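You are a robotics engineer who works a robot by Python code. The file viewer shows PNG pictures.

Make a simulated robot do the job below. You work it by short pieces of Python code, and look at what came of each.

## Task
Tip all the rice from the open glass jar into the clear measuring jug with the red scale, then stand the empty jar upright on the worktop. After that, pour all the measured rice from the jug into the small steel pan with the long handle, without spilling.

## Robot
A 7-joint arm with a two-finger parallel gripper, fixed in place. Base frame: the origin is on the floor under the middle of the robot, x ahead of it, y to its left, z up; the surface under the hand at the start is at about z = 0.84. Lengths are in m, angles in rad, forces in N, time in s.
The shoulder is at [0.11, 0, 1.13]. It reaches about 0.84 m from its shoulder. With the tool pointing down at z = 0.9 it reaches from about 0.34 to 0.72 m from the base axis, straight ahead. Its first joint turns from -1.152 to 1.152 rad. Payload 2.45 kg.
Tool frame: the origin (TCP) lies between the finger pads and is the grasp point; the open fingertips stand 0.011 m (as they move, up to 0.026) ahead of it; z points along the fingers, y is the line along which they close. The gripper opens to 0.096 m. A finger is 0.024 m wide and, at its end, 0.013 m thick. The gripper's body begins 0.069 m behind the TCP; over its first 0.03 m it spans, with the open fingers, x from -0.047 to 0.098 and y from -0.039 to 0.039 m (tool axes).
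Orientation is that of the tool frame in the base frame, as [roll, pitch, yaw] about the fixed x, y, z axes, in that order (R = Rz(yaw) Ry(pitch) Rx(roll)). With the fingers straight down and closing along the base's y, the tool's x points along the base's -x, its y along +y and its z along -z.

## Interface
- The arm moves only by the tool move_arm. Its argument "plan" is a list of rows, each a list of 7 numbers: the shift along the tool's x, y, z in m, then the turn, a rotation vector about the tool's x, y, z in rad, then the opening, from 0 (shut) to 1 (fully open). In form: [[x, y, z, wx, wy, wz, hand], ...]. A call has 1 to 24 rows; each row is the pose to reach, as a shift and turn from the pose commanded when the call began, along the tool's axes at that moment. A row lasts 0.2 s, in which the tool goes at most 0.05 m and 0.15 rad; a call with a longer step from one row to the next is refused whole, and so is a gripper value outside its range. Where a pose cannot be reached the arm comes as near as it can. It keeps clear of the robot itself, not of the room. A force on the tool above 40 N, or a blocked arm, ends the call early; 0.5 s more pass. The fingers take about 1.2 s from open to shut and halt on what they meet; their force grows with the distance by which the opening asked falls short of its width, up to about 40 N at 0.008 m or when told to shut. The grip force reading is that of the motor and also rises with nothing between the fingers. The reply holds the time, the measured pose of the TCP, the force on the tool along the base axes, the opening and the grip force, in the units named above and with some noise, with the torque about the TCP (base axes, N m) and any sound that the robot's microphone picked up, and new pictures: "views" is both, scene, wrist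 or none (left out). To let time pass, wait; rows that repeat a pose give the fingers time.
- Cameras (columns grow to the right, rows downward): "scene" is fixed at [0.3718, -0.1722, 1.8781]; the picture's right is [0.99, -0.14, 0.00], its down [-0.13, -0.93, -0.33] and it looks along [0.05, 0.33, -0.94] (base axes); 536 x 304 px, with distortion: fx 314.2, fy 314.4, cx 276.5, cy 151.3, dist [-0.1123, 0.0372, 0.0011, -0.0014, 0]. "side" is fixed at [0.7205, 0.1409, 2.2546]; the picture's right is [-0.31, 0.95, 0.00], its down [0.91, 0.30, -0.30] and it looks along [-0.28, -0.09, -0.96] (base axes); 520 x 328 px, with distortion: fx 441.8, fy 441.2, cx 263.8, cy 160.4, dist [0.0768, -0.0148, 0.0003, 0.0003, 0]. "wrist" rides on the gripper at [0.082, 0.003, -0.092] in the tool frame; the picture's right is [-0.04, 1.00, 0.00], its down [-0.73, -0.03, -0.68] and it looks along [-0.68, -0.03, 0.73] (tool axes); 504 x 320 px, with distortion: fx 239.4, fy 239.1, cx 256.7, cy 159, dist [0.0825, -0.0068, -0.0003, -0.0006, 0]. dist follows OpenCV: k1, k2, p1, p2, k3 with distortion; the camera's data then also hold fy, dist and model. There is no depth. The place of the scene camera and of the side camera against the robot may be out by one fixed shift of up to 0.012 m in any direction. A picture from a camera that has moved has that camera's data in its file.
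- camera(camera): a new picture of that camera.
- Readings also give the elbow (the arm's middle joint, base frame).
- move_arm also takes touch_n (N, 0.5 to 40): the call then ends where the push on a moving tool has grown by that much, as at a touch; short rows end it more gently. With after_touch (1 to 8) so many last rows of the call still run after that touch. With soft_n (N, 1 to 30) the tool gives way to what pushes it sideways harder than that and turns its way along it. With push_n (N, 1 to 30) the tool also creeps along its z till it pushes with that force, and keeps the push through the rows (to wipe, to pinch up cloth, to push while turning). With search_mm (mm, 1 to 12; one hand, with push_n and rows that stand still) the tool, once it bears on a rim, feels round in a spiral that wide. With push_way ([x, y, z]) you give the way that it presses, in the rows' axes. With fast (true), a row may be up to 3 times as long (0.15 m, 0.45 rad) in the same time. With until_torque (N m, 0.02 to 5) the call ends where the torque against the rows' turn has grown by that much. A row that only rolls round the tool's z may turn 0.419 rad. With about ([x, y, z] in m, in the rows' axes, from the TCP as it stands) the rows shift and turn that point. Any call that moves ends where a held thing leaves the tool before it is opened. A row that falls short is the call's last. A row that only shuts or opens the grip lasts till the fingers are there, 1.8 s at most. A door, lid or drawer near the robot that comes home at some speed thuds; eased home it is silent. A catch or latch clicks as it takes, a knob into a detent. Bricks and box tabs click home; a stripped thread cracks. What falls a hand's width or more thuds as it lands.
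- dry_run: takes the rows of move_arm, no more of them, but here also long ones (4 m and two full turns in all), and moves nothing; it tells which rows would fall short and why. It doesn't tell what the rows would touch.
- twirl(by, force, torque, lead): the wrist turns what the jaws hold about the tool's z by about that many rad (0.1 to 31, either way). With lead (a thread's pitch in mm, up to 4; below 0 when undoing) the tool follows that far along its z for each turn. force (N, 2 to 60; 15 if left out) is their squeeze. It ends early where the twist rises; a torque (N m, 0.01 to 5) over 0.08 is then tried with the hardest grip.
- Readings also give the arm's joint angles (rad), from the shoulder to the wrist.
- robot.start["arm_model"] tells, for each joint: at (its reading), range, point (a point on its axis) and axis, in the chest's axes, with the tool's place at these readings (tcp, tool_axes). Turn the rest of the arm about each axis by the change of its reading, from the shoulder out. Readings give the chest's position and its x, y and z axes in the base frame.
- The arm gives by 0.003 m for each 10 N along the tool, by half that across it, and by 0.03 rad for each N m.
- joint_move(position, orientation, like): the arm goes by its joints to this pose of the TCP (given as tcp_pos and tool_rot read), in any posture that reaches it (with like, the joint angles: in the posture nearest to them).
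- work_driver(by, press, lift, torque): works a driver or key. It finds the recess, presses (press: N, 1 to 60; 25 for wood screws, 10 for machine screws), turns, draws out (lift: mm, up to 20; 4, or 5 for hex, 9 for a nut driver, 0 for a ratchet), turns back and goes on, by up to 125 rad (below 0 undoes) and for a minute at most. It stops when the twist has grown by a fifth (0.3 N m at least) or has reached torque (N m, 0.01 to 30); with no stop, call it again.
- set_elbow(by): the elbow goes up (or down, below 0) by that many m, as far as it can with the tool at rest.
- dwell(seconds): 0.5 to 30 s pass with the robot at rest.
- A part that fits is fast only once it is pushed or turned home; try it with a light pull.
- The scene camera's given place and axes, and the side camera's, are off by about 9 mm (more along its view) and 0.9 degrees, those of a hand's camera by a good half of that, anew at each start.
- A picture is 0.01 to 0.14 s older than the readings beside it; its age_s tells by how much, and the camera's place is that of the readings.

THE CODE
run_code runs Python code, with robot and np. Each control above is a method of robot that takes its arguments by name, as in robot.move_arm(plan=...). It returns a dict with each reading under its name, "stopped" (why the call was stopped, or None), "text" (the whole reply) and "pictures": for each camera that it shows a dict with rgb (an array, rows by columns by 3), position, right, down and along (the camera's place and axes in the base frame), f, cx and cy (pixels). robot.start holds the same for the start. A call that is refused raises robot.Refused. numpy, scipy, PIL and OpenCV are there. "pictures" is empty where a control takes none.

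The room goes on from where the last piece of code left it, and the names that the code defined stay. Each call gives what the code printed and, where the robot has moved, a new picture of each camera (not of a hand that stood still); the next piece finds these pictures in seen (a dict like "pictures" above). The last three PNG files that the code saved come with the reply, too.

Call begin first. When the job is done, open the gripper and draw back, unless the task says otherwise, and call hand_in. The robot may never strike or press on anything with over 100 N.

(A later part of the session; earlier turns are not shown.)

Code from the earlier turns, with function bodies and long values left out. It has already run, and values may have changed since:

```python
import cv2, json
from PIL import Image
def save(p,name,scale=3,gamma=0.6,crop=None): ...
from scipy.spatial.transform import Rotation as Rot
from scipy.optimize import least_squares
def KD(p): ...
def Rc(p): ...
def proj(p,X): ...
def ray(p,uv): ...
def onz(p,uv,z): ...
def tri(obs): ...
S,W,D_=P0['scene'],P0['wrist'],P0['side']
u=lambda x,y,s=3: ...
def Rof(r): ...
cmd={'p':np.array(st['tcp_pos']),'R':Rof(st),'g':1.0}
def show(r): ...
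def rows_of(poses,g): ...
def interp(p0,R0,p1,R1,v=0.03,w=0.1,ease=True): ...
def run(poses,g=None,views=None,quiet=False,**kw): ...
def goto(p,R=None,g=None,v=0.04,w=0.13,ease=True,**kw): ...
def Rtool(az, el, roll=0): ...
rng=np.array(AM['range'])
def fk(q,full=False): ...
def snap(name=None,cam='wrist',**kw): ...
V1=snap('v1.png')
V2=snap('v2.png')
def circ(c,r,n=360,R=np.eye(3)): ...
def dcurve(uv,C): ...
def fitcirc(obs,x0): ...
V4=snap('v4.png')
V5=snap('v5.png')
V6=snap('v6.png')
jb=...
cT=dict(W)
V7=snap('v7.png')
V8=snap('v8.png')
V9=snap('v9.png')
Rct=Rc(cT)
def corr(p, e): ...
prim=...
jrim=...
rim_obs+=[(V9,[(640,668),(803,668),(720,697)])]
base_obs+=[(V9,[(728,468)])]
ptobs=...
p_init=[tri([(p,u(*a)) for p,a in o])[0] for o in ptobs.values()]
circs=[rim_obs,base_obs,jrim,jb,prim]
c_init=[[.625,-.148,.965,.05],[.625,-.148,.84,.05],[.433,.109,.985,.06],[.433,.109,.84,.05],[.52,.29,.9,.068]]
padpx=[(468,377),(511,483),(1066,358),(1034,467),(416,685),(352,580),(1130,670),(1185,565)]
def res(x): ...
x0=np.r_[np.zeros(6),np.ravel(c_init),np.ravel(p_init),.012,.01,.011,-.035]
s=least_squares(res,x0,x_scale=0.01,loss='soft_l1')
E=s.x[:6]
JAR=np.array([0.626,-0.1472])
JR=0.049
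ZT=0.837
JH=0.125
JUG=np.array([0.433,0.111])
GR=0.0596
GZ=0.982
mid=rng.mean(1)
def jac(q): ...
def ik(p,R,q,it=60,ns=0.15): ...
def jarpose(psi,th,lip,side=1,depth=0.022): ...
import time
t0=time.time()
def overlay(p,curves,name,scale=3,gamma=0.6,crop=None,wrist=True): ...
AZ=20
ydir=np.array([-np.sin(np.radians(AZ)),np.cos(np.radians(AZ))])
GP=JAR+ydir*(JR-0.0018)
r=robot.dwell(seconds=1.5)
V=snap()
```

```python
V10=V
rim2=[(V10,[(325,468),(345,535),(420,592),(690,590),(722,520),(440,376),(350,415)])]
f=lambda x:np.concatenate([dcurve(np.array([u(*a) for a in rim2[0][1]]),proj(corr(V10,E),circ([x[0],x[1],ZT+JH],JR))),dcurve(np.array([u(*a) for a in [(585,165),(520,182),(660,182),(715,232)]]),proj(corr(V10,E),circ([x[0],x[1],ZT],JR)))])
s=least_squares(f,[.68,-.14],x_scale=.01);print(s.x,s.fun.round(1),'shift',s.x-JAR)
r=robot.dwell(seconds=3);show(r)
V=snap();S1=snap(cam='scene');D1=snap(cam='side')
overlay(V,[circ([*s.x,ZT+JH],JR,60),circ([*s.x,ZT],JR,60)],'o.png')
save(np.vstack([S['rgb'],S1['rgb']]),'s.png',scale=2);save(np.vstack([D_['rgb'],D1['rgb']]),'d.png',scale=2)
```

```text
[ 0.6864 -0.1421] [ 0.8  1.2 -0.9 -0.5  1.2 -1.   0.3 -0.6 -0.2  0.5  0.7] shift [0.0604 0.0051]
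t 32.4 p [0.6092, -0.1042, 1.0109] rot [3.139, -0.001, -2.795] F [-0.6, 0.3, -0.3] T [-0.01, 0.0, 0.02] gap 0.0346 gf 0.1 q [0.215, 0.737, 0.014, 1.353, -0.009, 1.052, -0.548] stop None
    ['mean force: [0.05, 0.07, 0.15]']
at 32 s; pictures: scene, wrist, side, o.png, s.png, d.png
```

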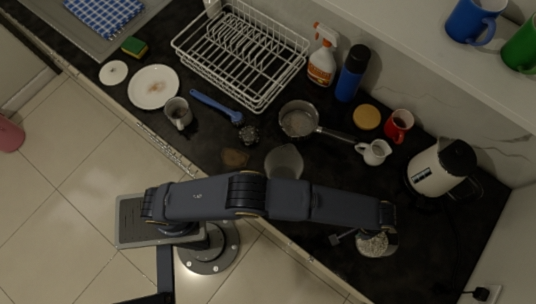

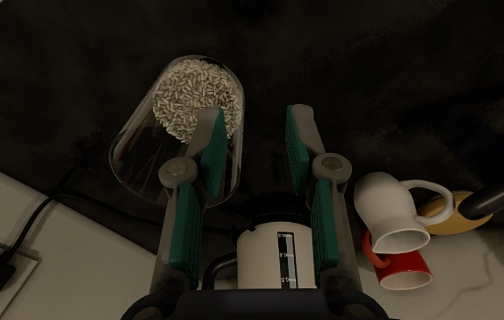

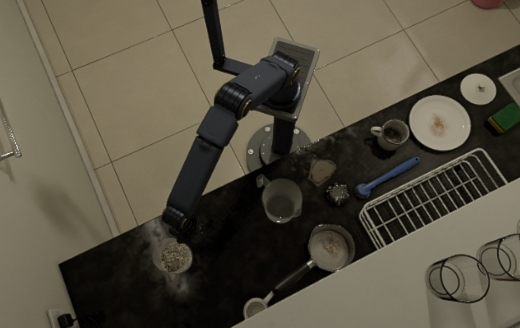

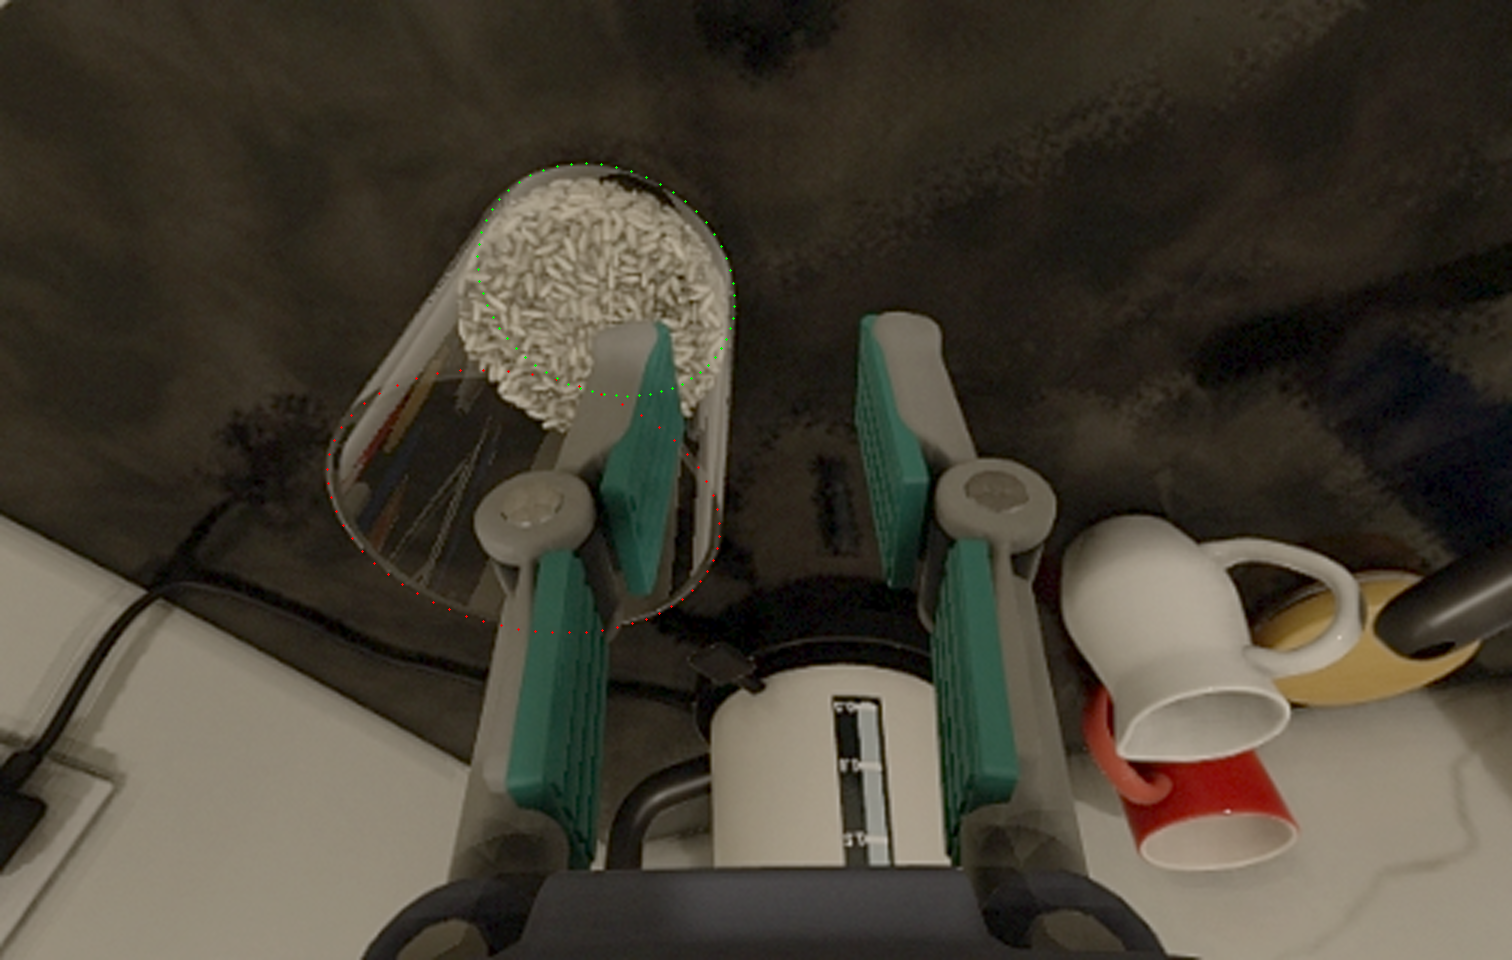

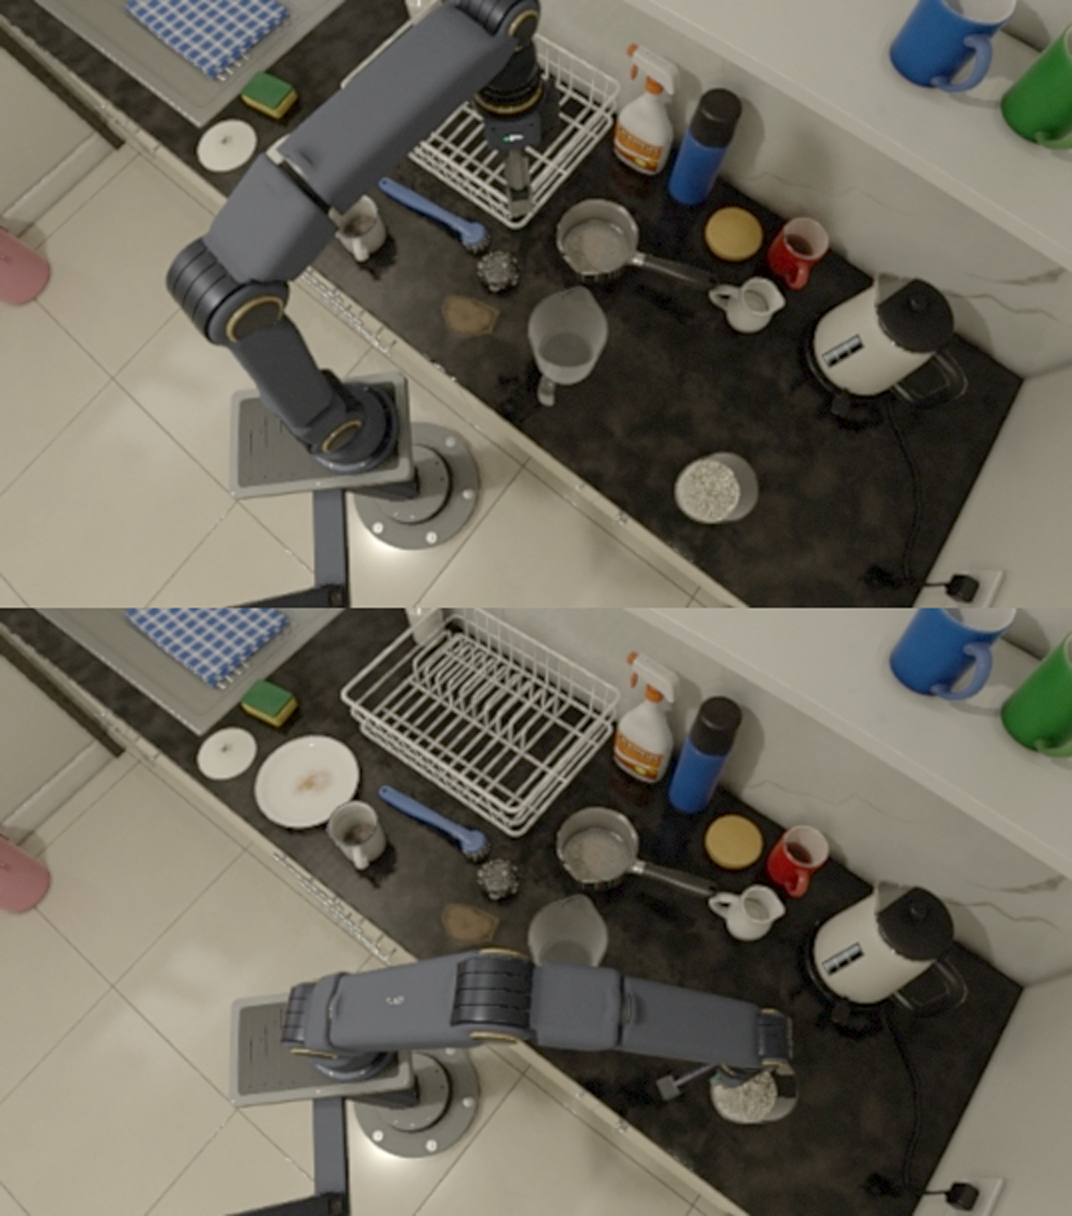

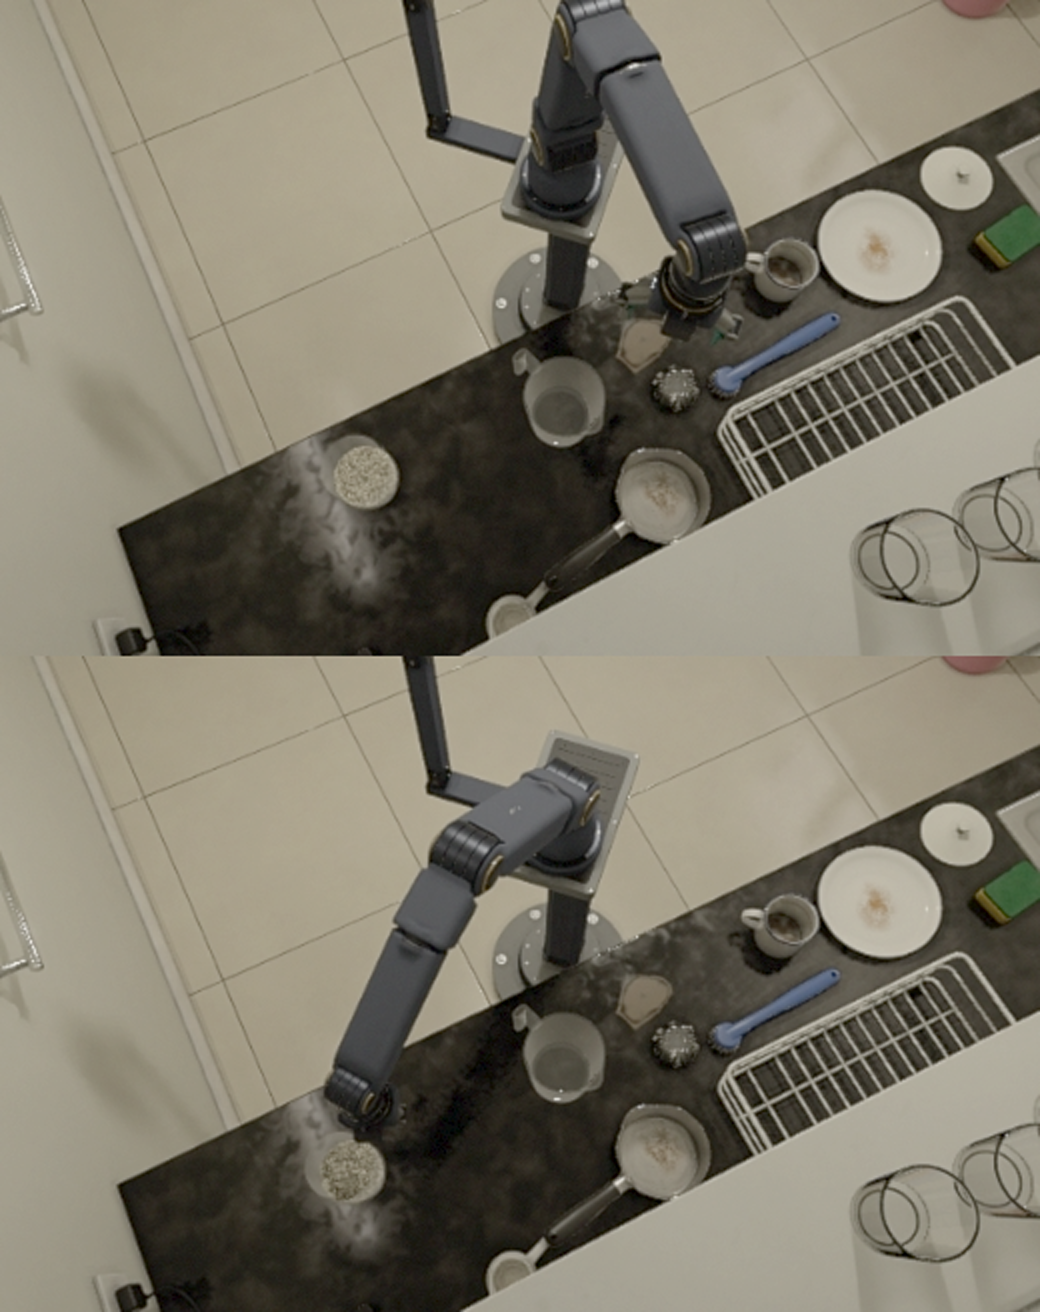

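```python
JAR0=JAR.copy();JAR=s.x.copy()
GP=JAR+ydir*(JR-0.0018)
r=goto([*GP,1.005],Rtool(AZ,90),g=0.35,v=0.02)
r=robot.dwell(seconds=1.0);show(r)
V11=snap()
overlay(V11,[circ([*JAR,ZT+JH],JR,60),circ([*JAR,ZT],JR,60),np.array([[*GP,z] for z in(1.005,0.962,0.94)])],'o.png')
```

```text
t 33.6 p [0.6673, -0.0993, 1.0048] rot [3.138, -0.003, -2.795] F [-0.6, -0.2, -0.5] T [0.01, 0.0, 0.0] gap 0.0346 gf 0.1 q [0.183, 0.953, 0.014, 0.958, -0.01, 1.234, -0.518] stop None
    ["joints allow a turn about the tool's z of: [3.84, -2.793]"]
    err [-0.0029 -0.0015 -0.0002] [ 0.0024  0.004  -0.0025]
t 34.6 p [0.6672, -0.0996, 1.0049] rot [3.139, -0.001, -2.795] F [0.3, -0.4, -0.6] T [0.01, 0.01, -0.01] gap 0.0346 gf 0.1 q [0.185, 0.949, 0.014, 0.965, -0.01, 1.227, -0.518] stop None
    ['mean force: [-0.01, -0.13, 0.16]']
at 35 s; pictures: scene, wrist, side, o.png
```

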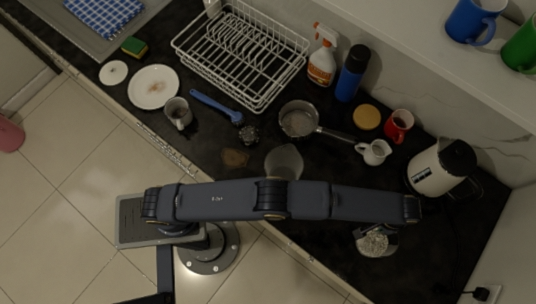

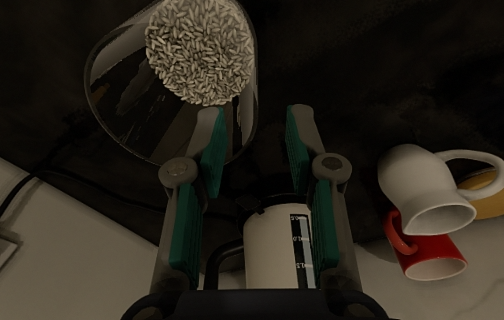

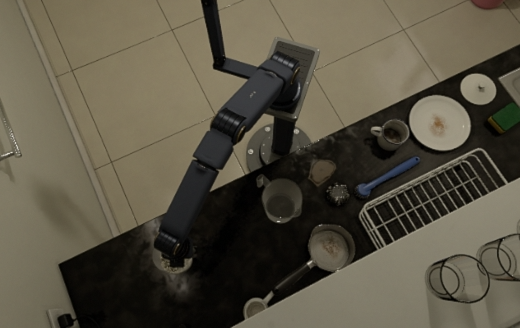

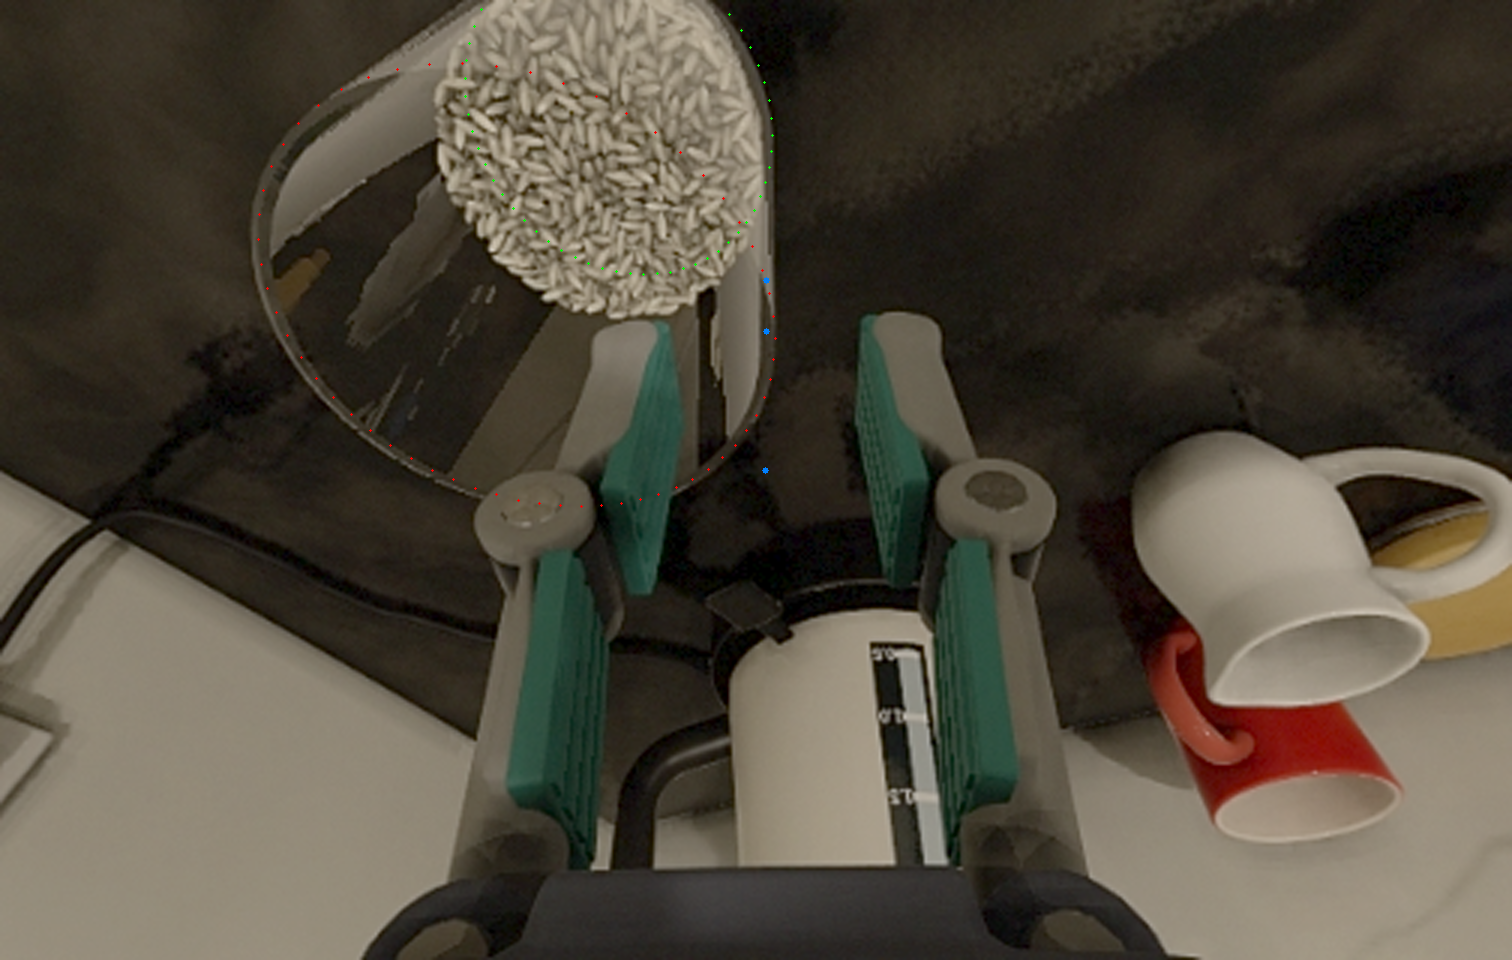

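```python
r=goto([GP[0]+0.002,GP[1]+0.001,0.941],v=0.01,touch_n=4,ease=False)
r=robot.dwell(seconds=0.8);show(r)
V12=snap()
overlay(V12,[circ([*JAR,ZT+JH],JR,90),circ([*JAR,ZT],JR,60),np.array([[*GP,z] for z in(0.962,0.94)])],'o.png')
```

```text
t 37.7 p [0.6708, -0.0997, 0.9405] rot [3.139, -0.001, -2.795] F [-0.1, -0.3, -0.3] T [0.03, 0.0, 0.01] gap 0.0346 gf 0.0 q [0.182, 1.04, 0.016, 1.007, -0.012, 1.094, -0.515] stop None
    ["joints allow a turn about the tool's z of: [3.84, -2.793]"]
    err [-0.0014 -0.0029 -0.0005] [ 0.0021  0.0018 -0.0025]
t 38.5 p [0.6707, -0.0997, 0.9407] rot [3.139, -0.001, -2.795] F [0.2, 0.1, 0.0] T [0.01, 0.01, 0.01] gap 0.0346 gf 0.0 q [0.182, 1.04, 0.016, 1.009, -0.012, 1.094, -0.515] stop None
    ['mean force: [0.05, 0.13, 0.37]']
at 38 s; pictures: scene, wrist, side, o.png
```

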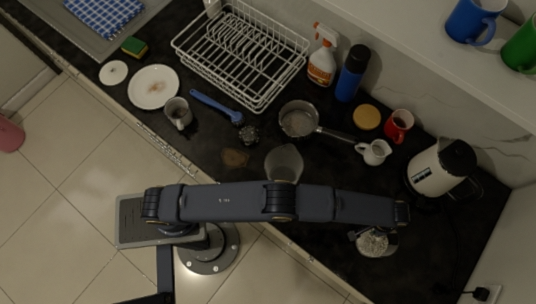

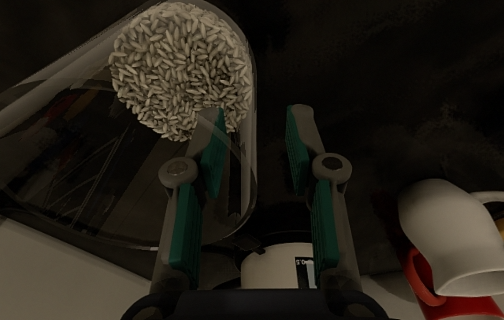

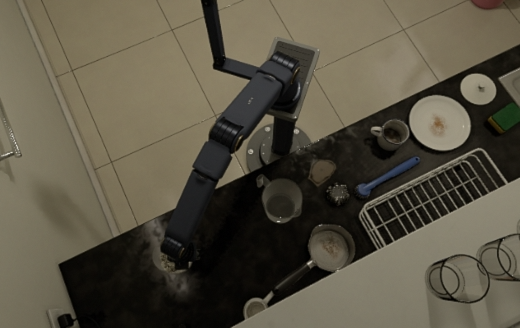

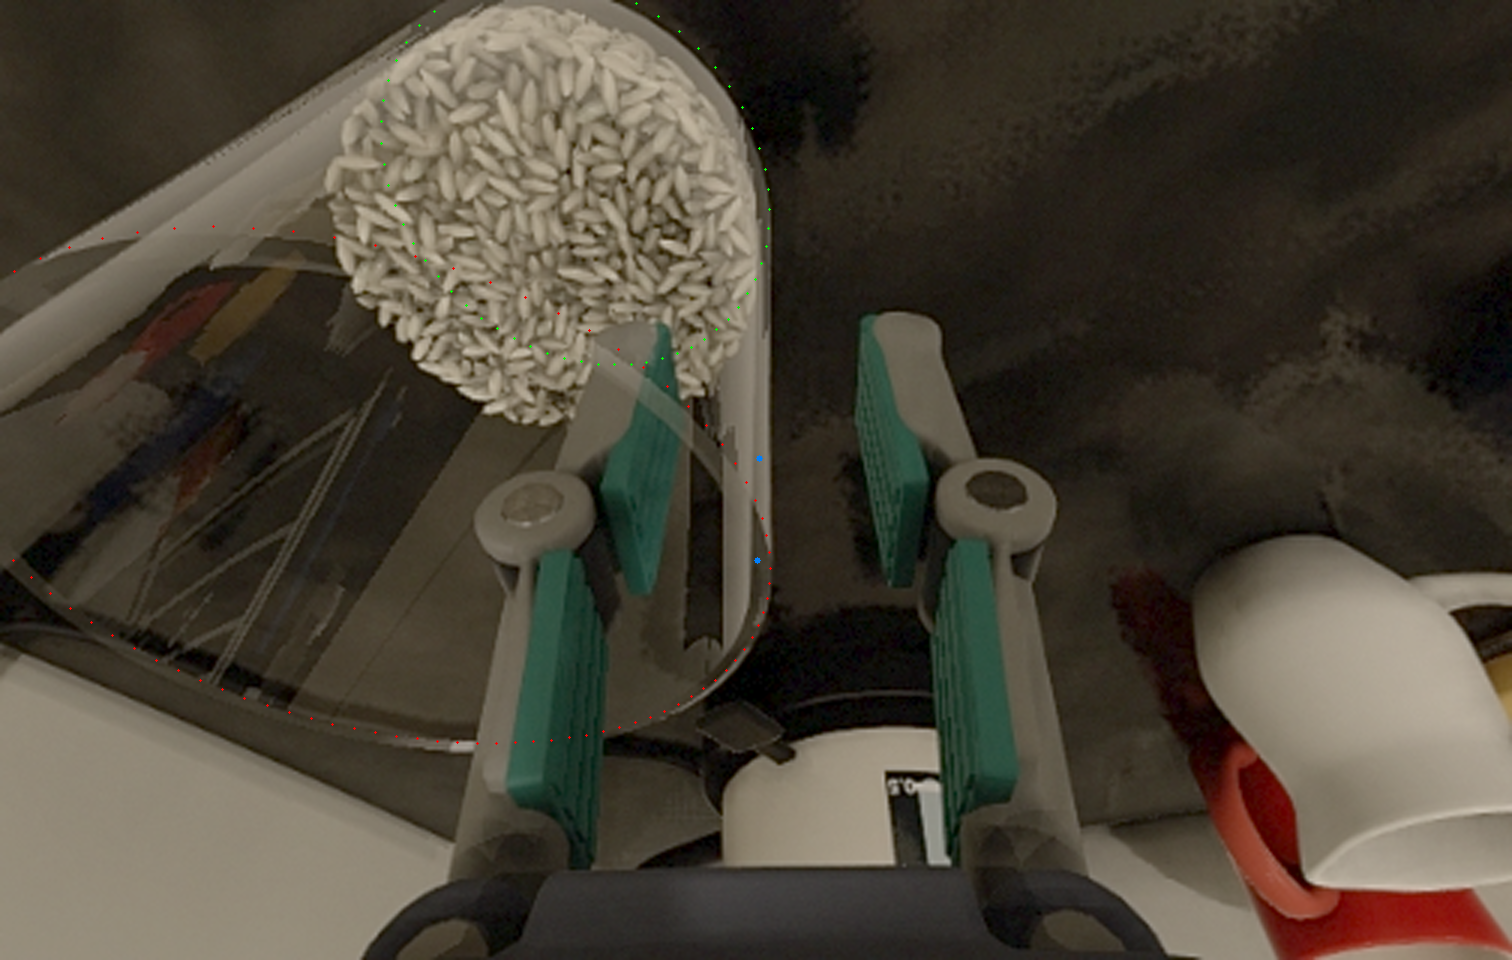

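```python
def hold(n=1,g=None,**kw): return run([(cmd['p'].copy(),cmd['R'].copy())]*n,g,**kw)
r=hold(2,0.18);r=hold(2,0.10);r=hold(4,0.0)
V13=snap('a.png')
JGRASP=(cmd['p'].copy(),cmd['R'].copy(),np.array(r['tcp_pos']))
r=goto(cmd['p']+[0,0,0.012],v=0.004)
r=robot.dwell(seconds=2);show(r)
V14=snap('b.png')
```

```text
t 39.4 p [0.6707, -0.0997, 0.9407] rot [3.139, -0.001, -2.795] F [0.4, -0.2, 0.0] T [0.04, 0.01, -0.02] gap 0.0171 gf 0.1 q [0.182, 1.04, 0.014, 1.009, -0.012, 1.094, -0.515] stop None
    ['mean force: [0.17, 0.31, 0.34]', "joints allow a turn about the tool's z of: [3.84, -2.793]"]
    err [-0.0015 -0.0029 -0.0003] [ 0.0021  0.0018 -0.0025]
t 40.4 p [0.6707, -0.0997, 0.9407] rot [3.139, -0.001, -2.795] F [-0.2, -0.4, 0.3] T [0.0, -0.01, -0.01] gap 0.0103 gf 0.0 q [0.182, 1.04, 0.014, 1.009, -0.012, 1.094, -0.515] stop None
    ['mean force: [-0.01, 0.02, -0.17]', "joints allow a turn about the tool's z of: [3.84, -2.793]"]
    err [-0.0015 -0.0029 -0.0003] [ 0.0021  0.0018 -0.0025]
t 42.2 p [0.6709, -0.0999, 0.9407] rot [-3.14, 0.0, -2.798] F [0.1, -2.4, 0.0] T [-0.07, -0.02, -0.07] gap 0.0055 gf 39.2 q [0.182, 1.04, 0.014, 1.007, -0.012, 1.093, -0.511] stop None
    ['mean force: [-0.11, -1.23, -0.05]', "joints allow a turn about the tool's z of: [3.84, -2.793]"]
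    err [-0.0013 -0.0031 -0.0003] [-0.0015 -0.0005 -0.0055]
t 43.7 p [0.6701, -0.0966, 0.9533] rot [3.136, 0.004, -2.794] F [-0.4, 0.5, -5.1] T [0.24, 0.1, 0.01] gap 0.0055 gf 39.2 q [0.183, 1.019, 0.019, 1.004, -0.009, 1.117, -0.517] stop None
    ["joints allow a turn about the tool's z of: [3.84, -2.793]"]
    err [-0.0021  0.0002  0.0003] [ 0.0066 -0.0019 -0.0015]
t 45.7 p [0.6718, -0.0979, 0.9535] rot [3.136, 0.003, -2.794] F [0.3, -0.5, -6.0] T [0.24, 0.07, -0.05] gap 0.0055 gf 38.8 q [0.185, 1.019, 0.017, 1.002, -0.01, 1.119, -0.517] stop None
    ['mean force: [-0.04, -0.24, -5.68]']
at 46 s; pictures: scene, wrist, side, a.png, b.png
```

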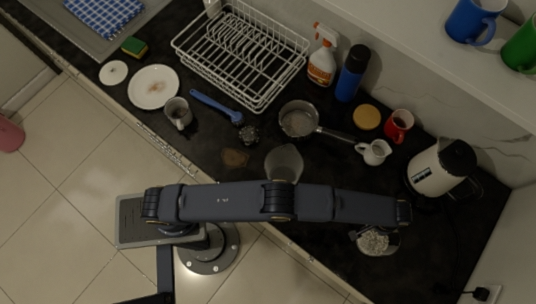

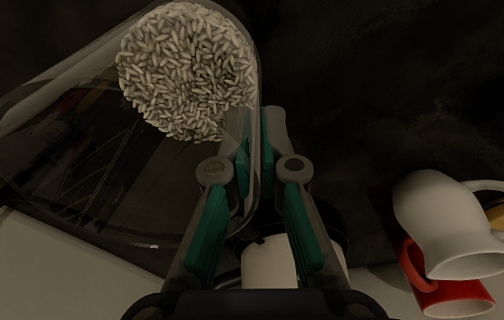

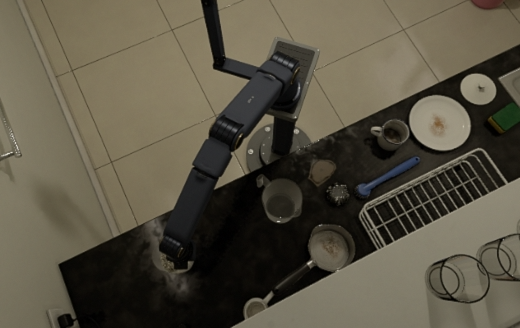

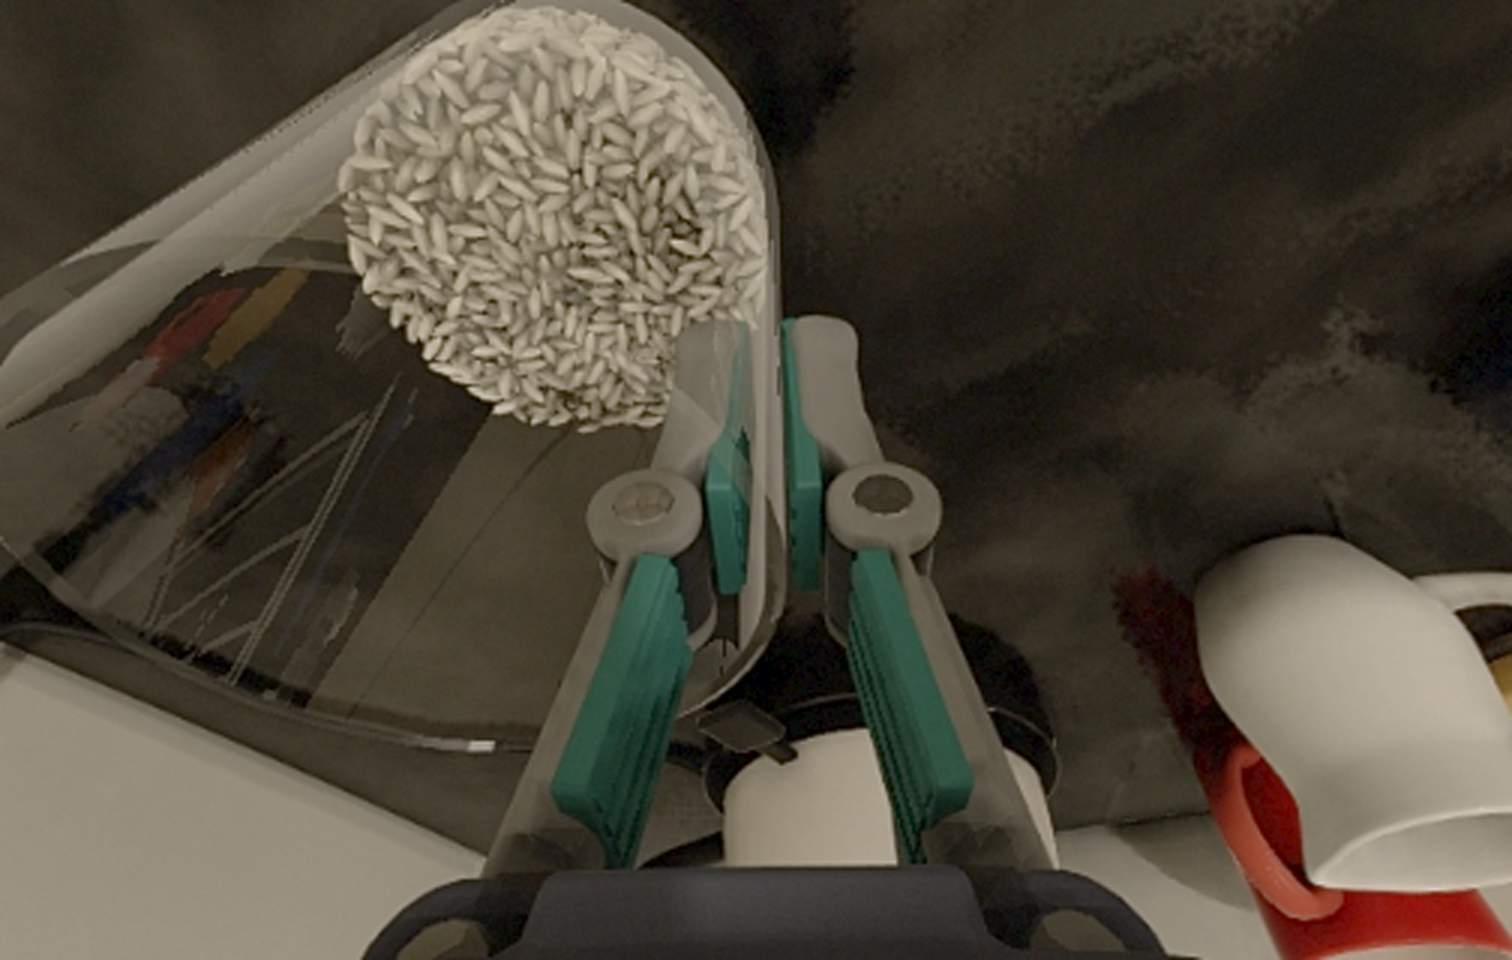

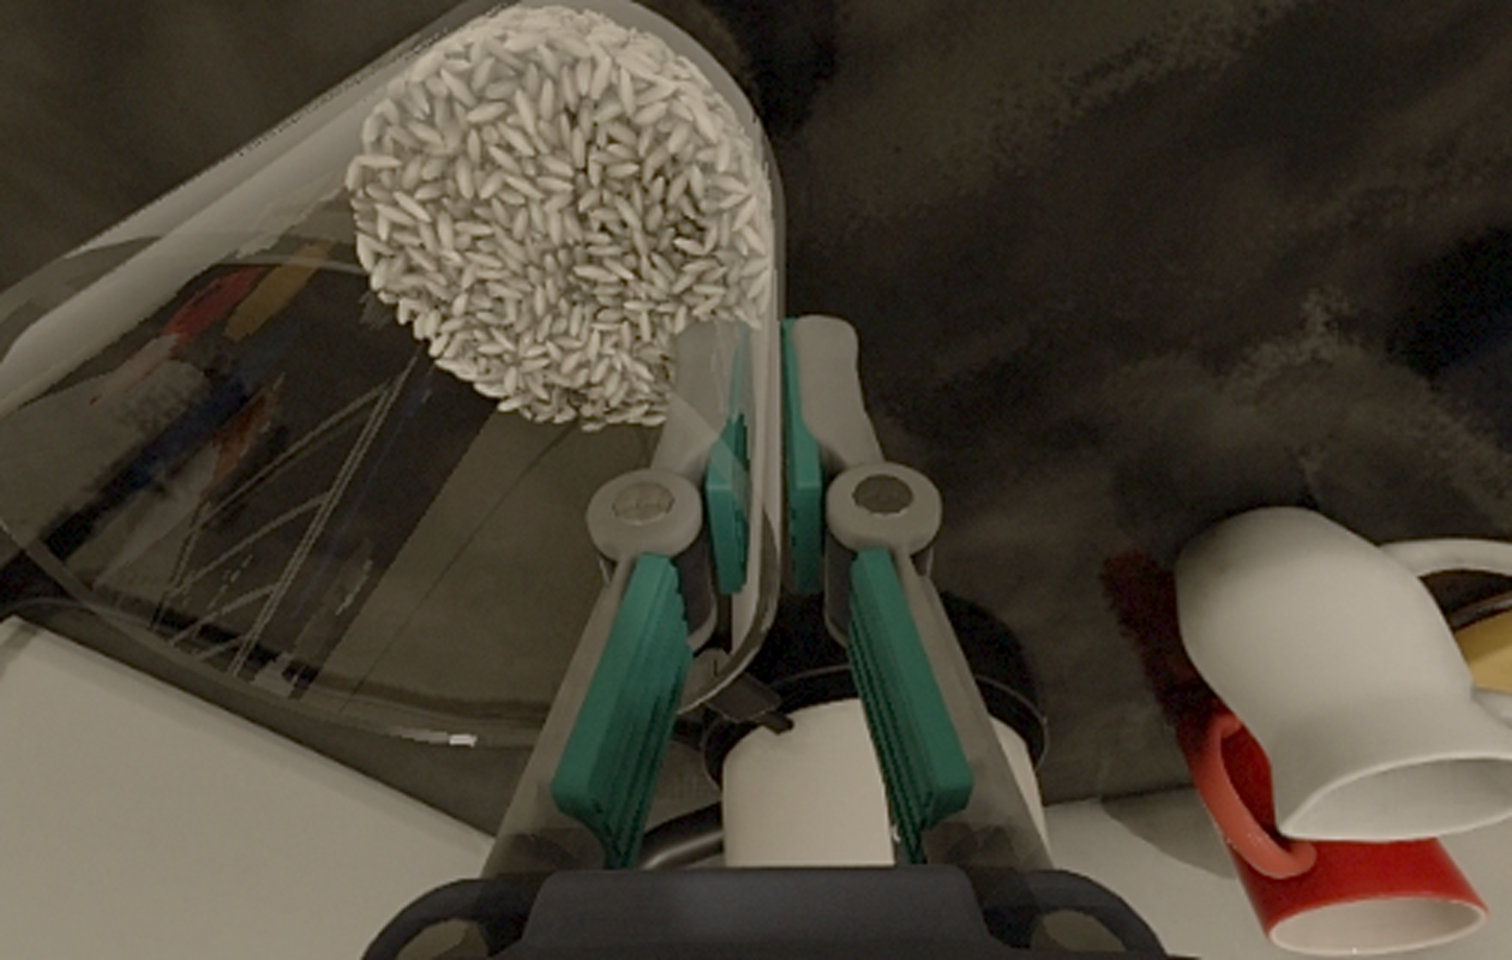

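```python
r=goto([0.64,-0.09,1.06],v=0.02)
r=goto([0.55,0.0,1.14],v=0.025)
r=robot.dwell(seconds=2);show(r)
V15=snap('b.png')
PSI=-70;dP=np.array([np.cos(np.radians(PSI)),np.sin(np.radians(PSI)),0])
def lipat(th):
    s=np.interp(th,[0,45,70,90,110,130],[0.03,0.03,0.028,0.025,0.02,0.012])
    h=np.interp(th,[0,30,45,60,75,90,110,130],[0.16,0.11,0.07,0.042,0.026,0.018,0.018,0.024])
    return np.r_[JUG,GZ+h]-dP*s
poses=[jarpose(PSI,th,lipat(th),-1) for th in (0,15,30,45,60,70,80,90,100,110,120,130,135)]
for p,R in poses: print(p)
d=robot.dry_run(plan=rows_of(poses,0.0));print(d['text'])
```

```text
t 47.7 p [0.6381, -0.0916, 1.0606] rot [3.136, 0.003, -2.794] F [0.6, -0.3, -5.4] T [0.23, 0.09, 0.01] gap 0.0055 gf 39.3 q [0.185, 0.77, 0.021, 1.115, -0.009, 1.257, -0.515] stop None
    ["joints allow a turn about the tool's z of: [3.84, -2.793]"]
    err [-0.0019 -0.0016  0.0006] [ 0.0063 -0.0009 -0.0015]
t 50.0 p [0.549, -0.0019, 1.1397] rot [3.137, 0.002, -2.796] F [-0.1, 0.0, -5.5] T [0.26, 0.07, 0.0] gap 0.0055 gf 39.3 q [0.04, 0.384, 0.045, 1.487, -0.014, 1.271, -0.339] stop None
    ["joints allow a turn about the tool's z of: [4.189, -3.491]"]
    err [-0.001  -0.0019 -0.0003] [ 0.005  -0.0003 -0.0035]
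t 52.0 p [0.5493, -0.0021, 1.1395] rot [3.137, 0.002, -2.796] F [-0.7, -0.9, -5.2] T [0.24, 0.08, 0.0] gap 0.0055 gf 39.2 q [0.04, 0.386, 0.045, 1.485, -0.014, 1.271, -0.34] stop None
    ['mean force: [-0.02, 0.24, -5.79]']
[0.3897 0.2299 1.12  ]
[0.3889 0.2321 1.1207]
[0.3904 0.2281 1.1212]
[0.3941 0.2179 1.1047]
[0.4001 0.2013 1.0966]
[0.4051 0.1878 1.0965]
[0.4108 0.172  1.0965]
[0.4169 0.1552 1.0965]
[0.4236 0.1368 1.0989]
[0.4304 0.1182 1.0982]
[0.4375 0.0986 1.0976]
[0.4443 0.0798 1.0941]
[0.4469 0.0728 1.0898]
every row is in reach
at 52 s; pictures: scene, wrist, side, b.png
```

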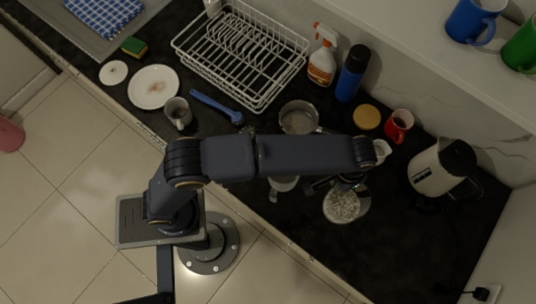

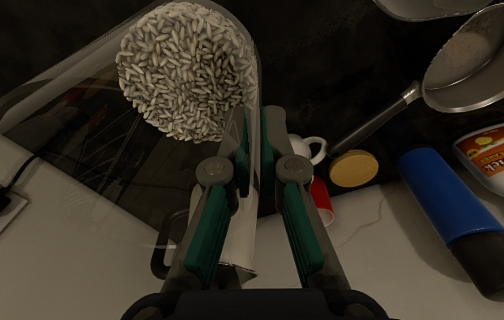

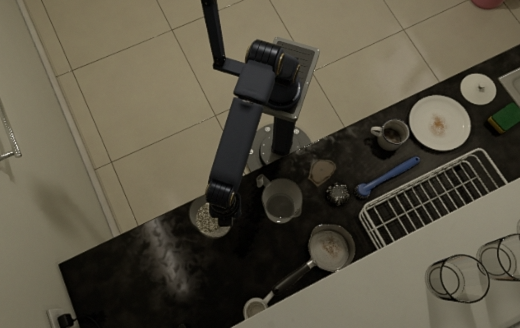

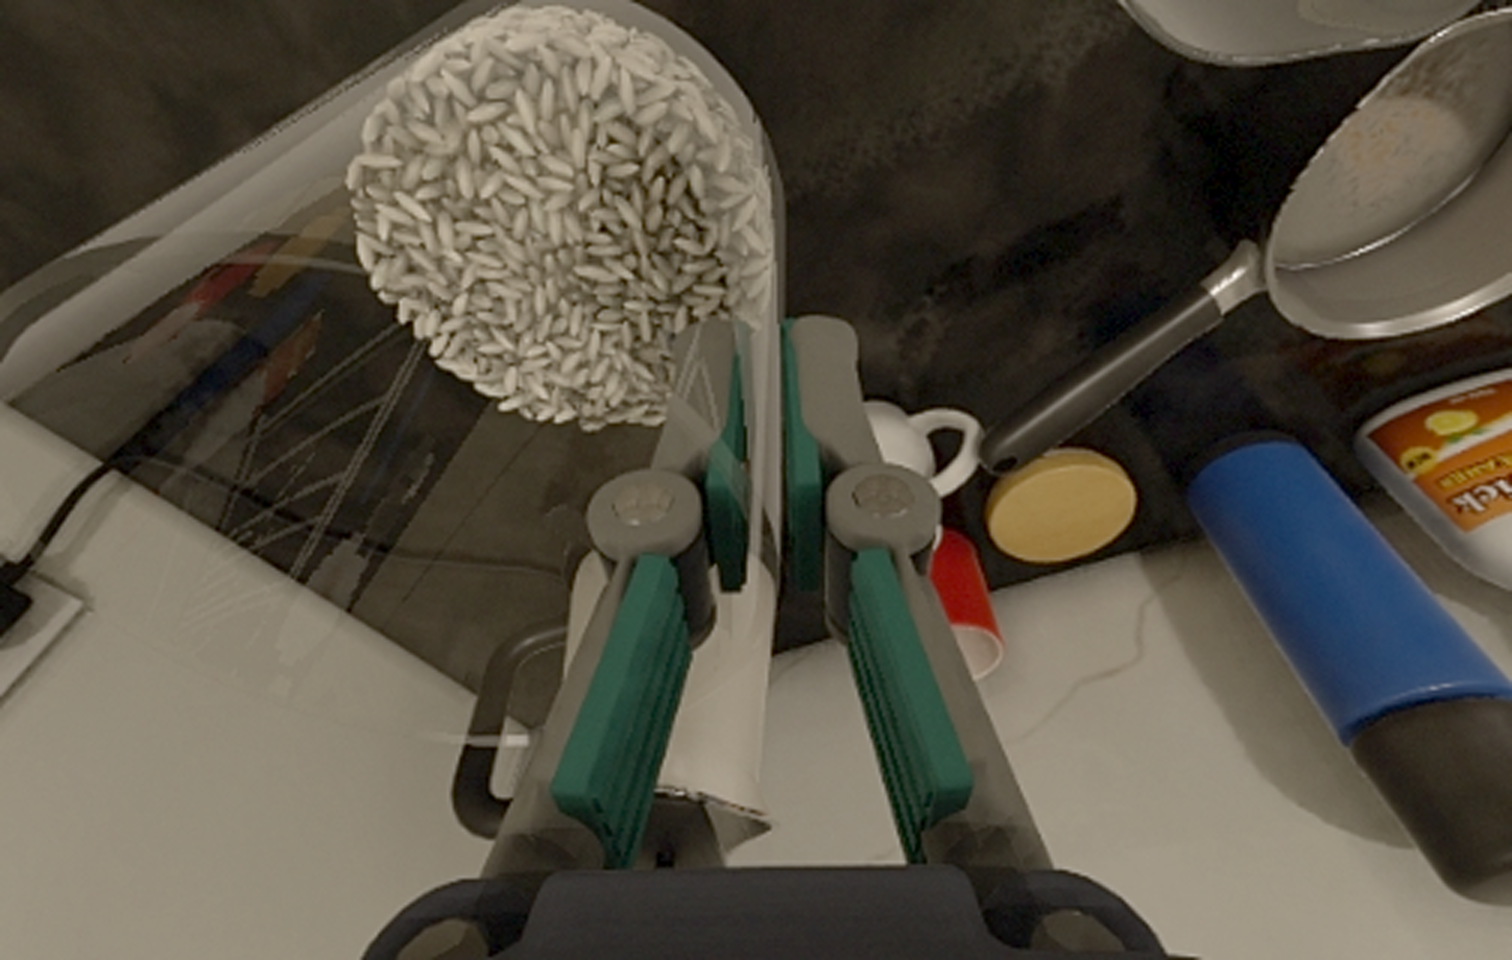

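```python
p,R=jarpose(PSI,0,lipat(0)+[0,0,0.02],-1)
r=goto(p,R,v=0.025)
TH=0
def tilt(to,step=3,extra=lambda th:np.zeros(3),**kw):
    global TH
    n=max(1,int(np.ceil(abs(to-TH)/step)))
    poses=[jarpose(PSI,th,lipat(th)+extra(th),-1) for th in np.linspace(TH,to,n+1)[1:]]
    r=run(poses,**kw);TH=to;return r
r=tilt(50,3,extra=lambda th:np.array([0,0,0.02*(1-th/50)]))
print(r['elbow'])
def jarcurves(r):
    Rt=Rof(r);p=np.array(r['tcp_pos']);c=p+Rt@np.array([0,-(JR-0.002),-0.022])
    return [circ(c,JR,90,Rt),circ(c+Rt[:,2]*JH,JR,60,Rt)]
def look3(r,extra=[],cs=(230,100,350,220),cd=(220,140,360,260)):
    cur=[circ([*JUG,GZ],GR,60)]+extra
    overlay(snap(),cur,'w.png')
    save(snap(cam='scene'),'s.png',scale=6,crop=cs);save(snap(cam='side'),'d.png',scale=6,crop=cd)
look3(r,jarcurves(r))
```

```text
t 55.9 p [0.3892, 0.2298, 1.139] rot [3.137, 0.002, -2.796] F [-0.7, -0.3, -5.2] T [0.23, 0.08, 0.05] gap 0.0055 gf 39.0 q [-0.429, 0.154, 0.288, 1.815, -0.045, 1.176, 0.386] stop None
    ["joints allow a turn about the tool's z of: [2.618, -3.491]"]
    err [-0.0005 -0.0001 -0.001 ] [ 0.005  -0.0003 -0.0035]
t 60.0 p [0.3952, 0.2127, 1.1026] rot [2.271, 0.006, -2.794] F [-0.8, -1.1, -6.0] T [-0.11, 0.0, -0.03] gap 0.0055 gf 39.2 q [0.01, 0.284, 0.201, 2.075, 0.899, 1.162, -0.702] stop None
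    ["joints allow a turn about the tool's z of: [3.665, -4.189]"]
    err [-0.0007 -0.0002  0.0002] [ 0.0001 -0.0063 -0.0015]
[0.2271, 0.0041, 1.4284]
at 61 s; pictures: scene, wrist, side, w.png, s.png, d.png
```

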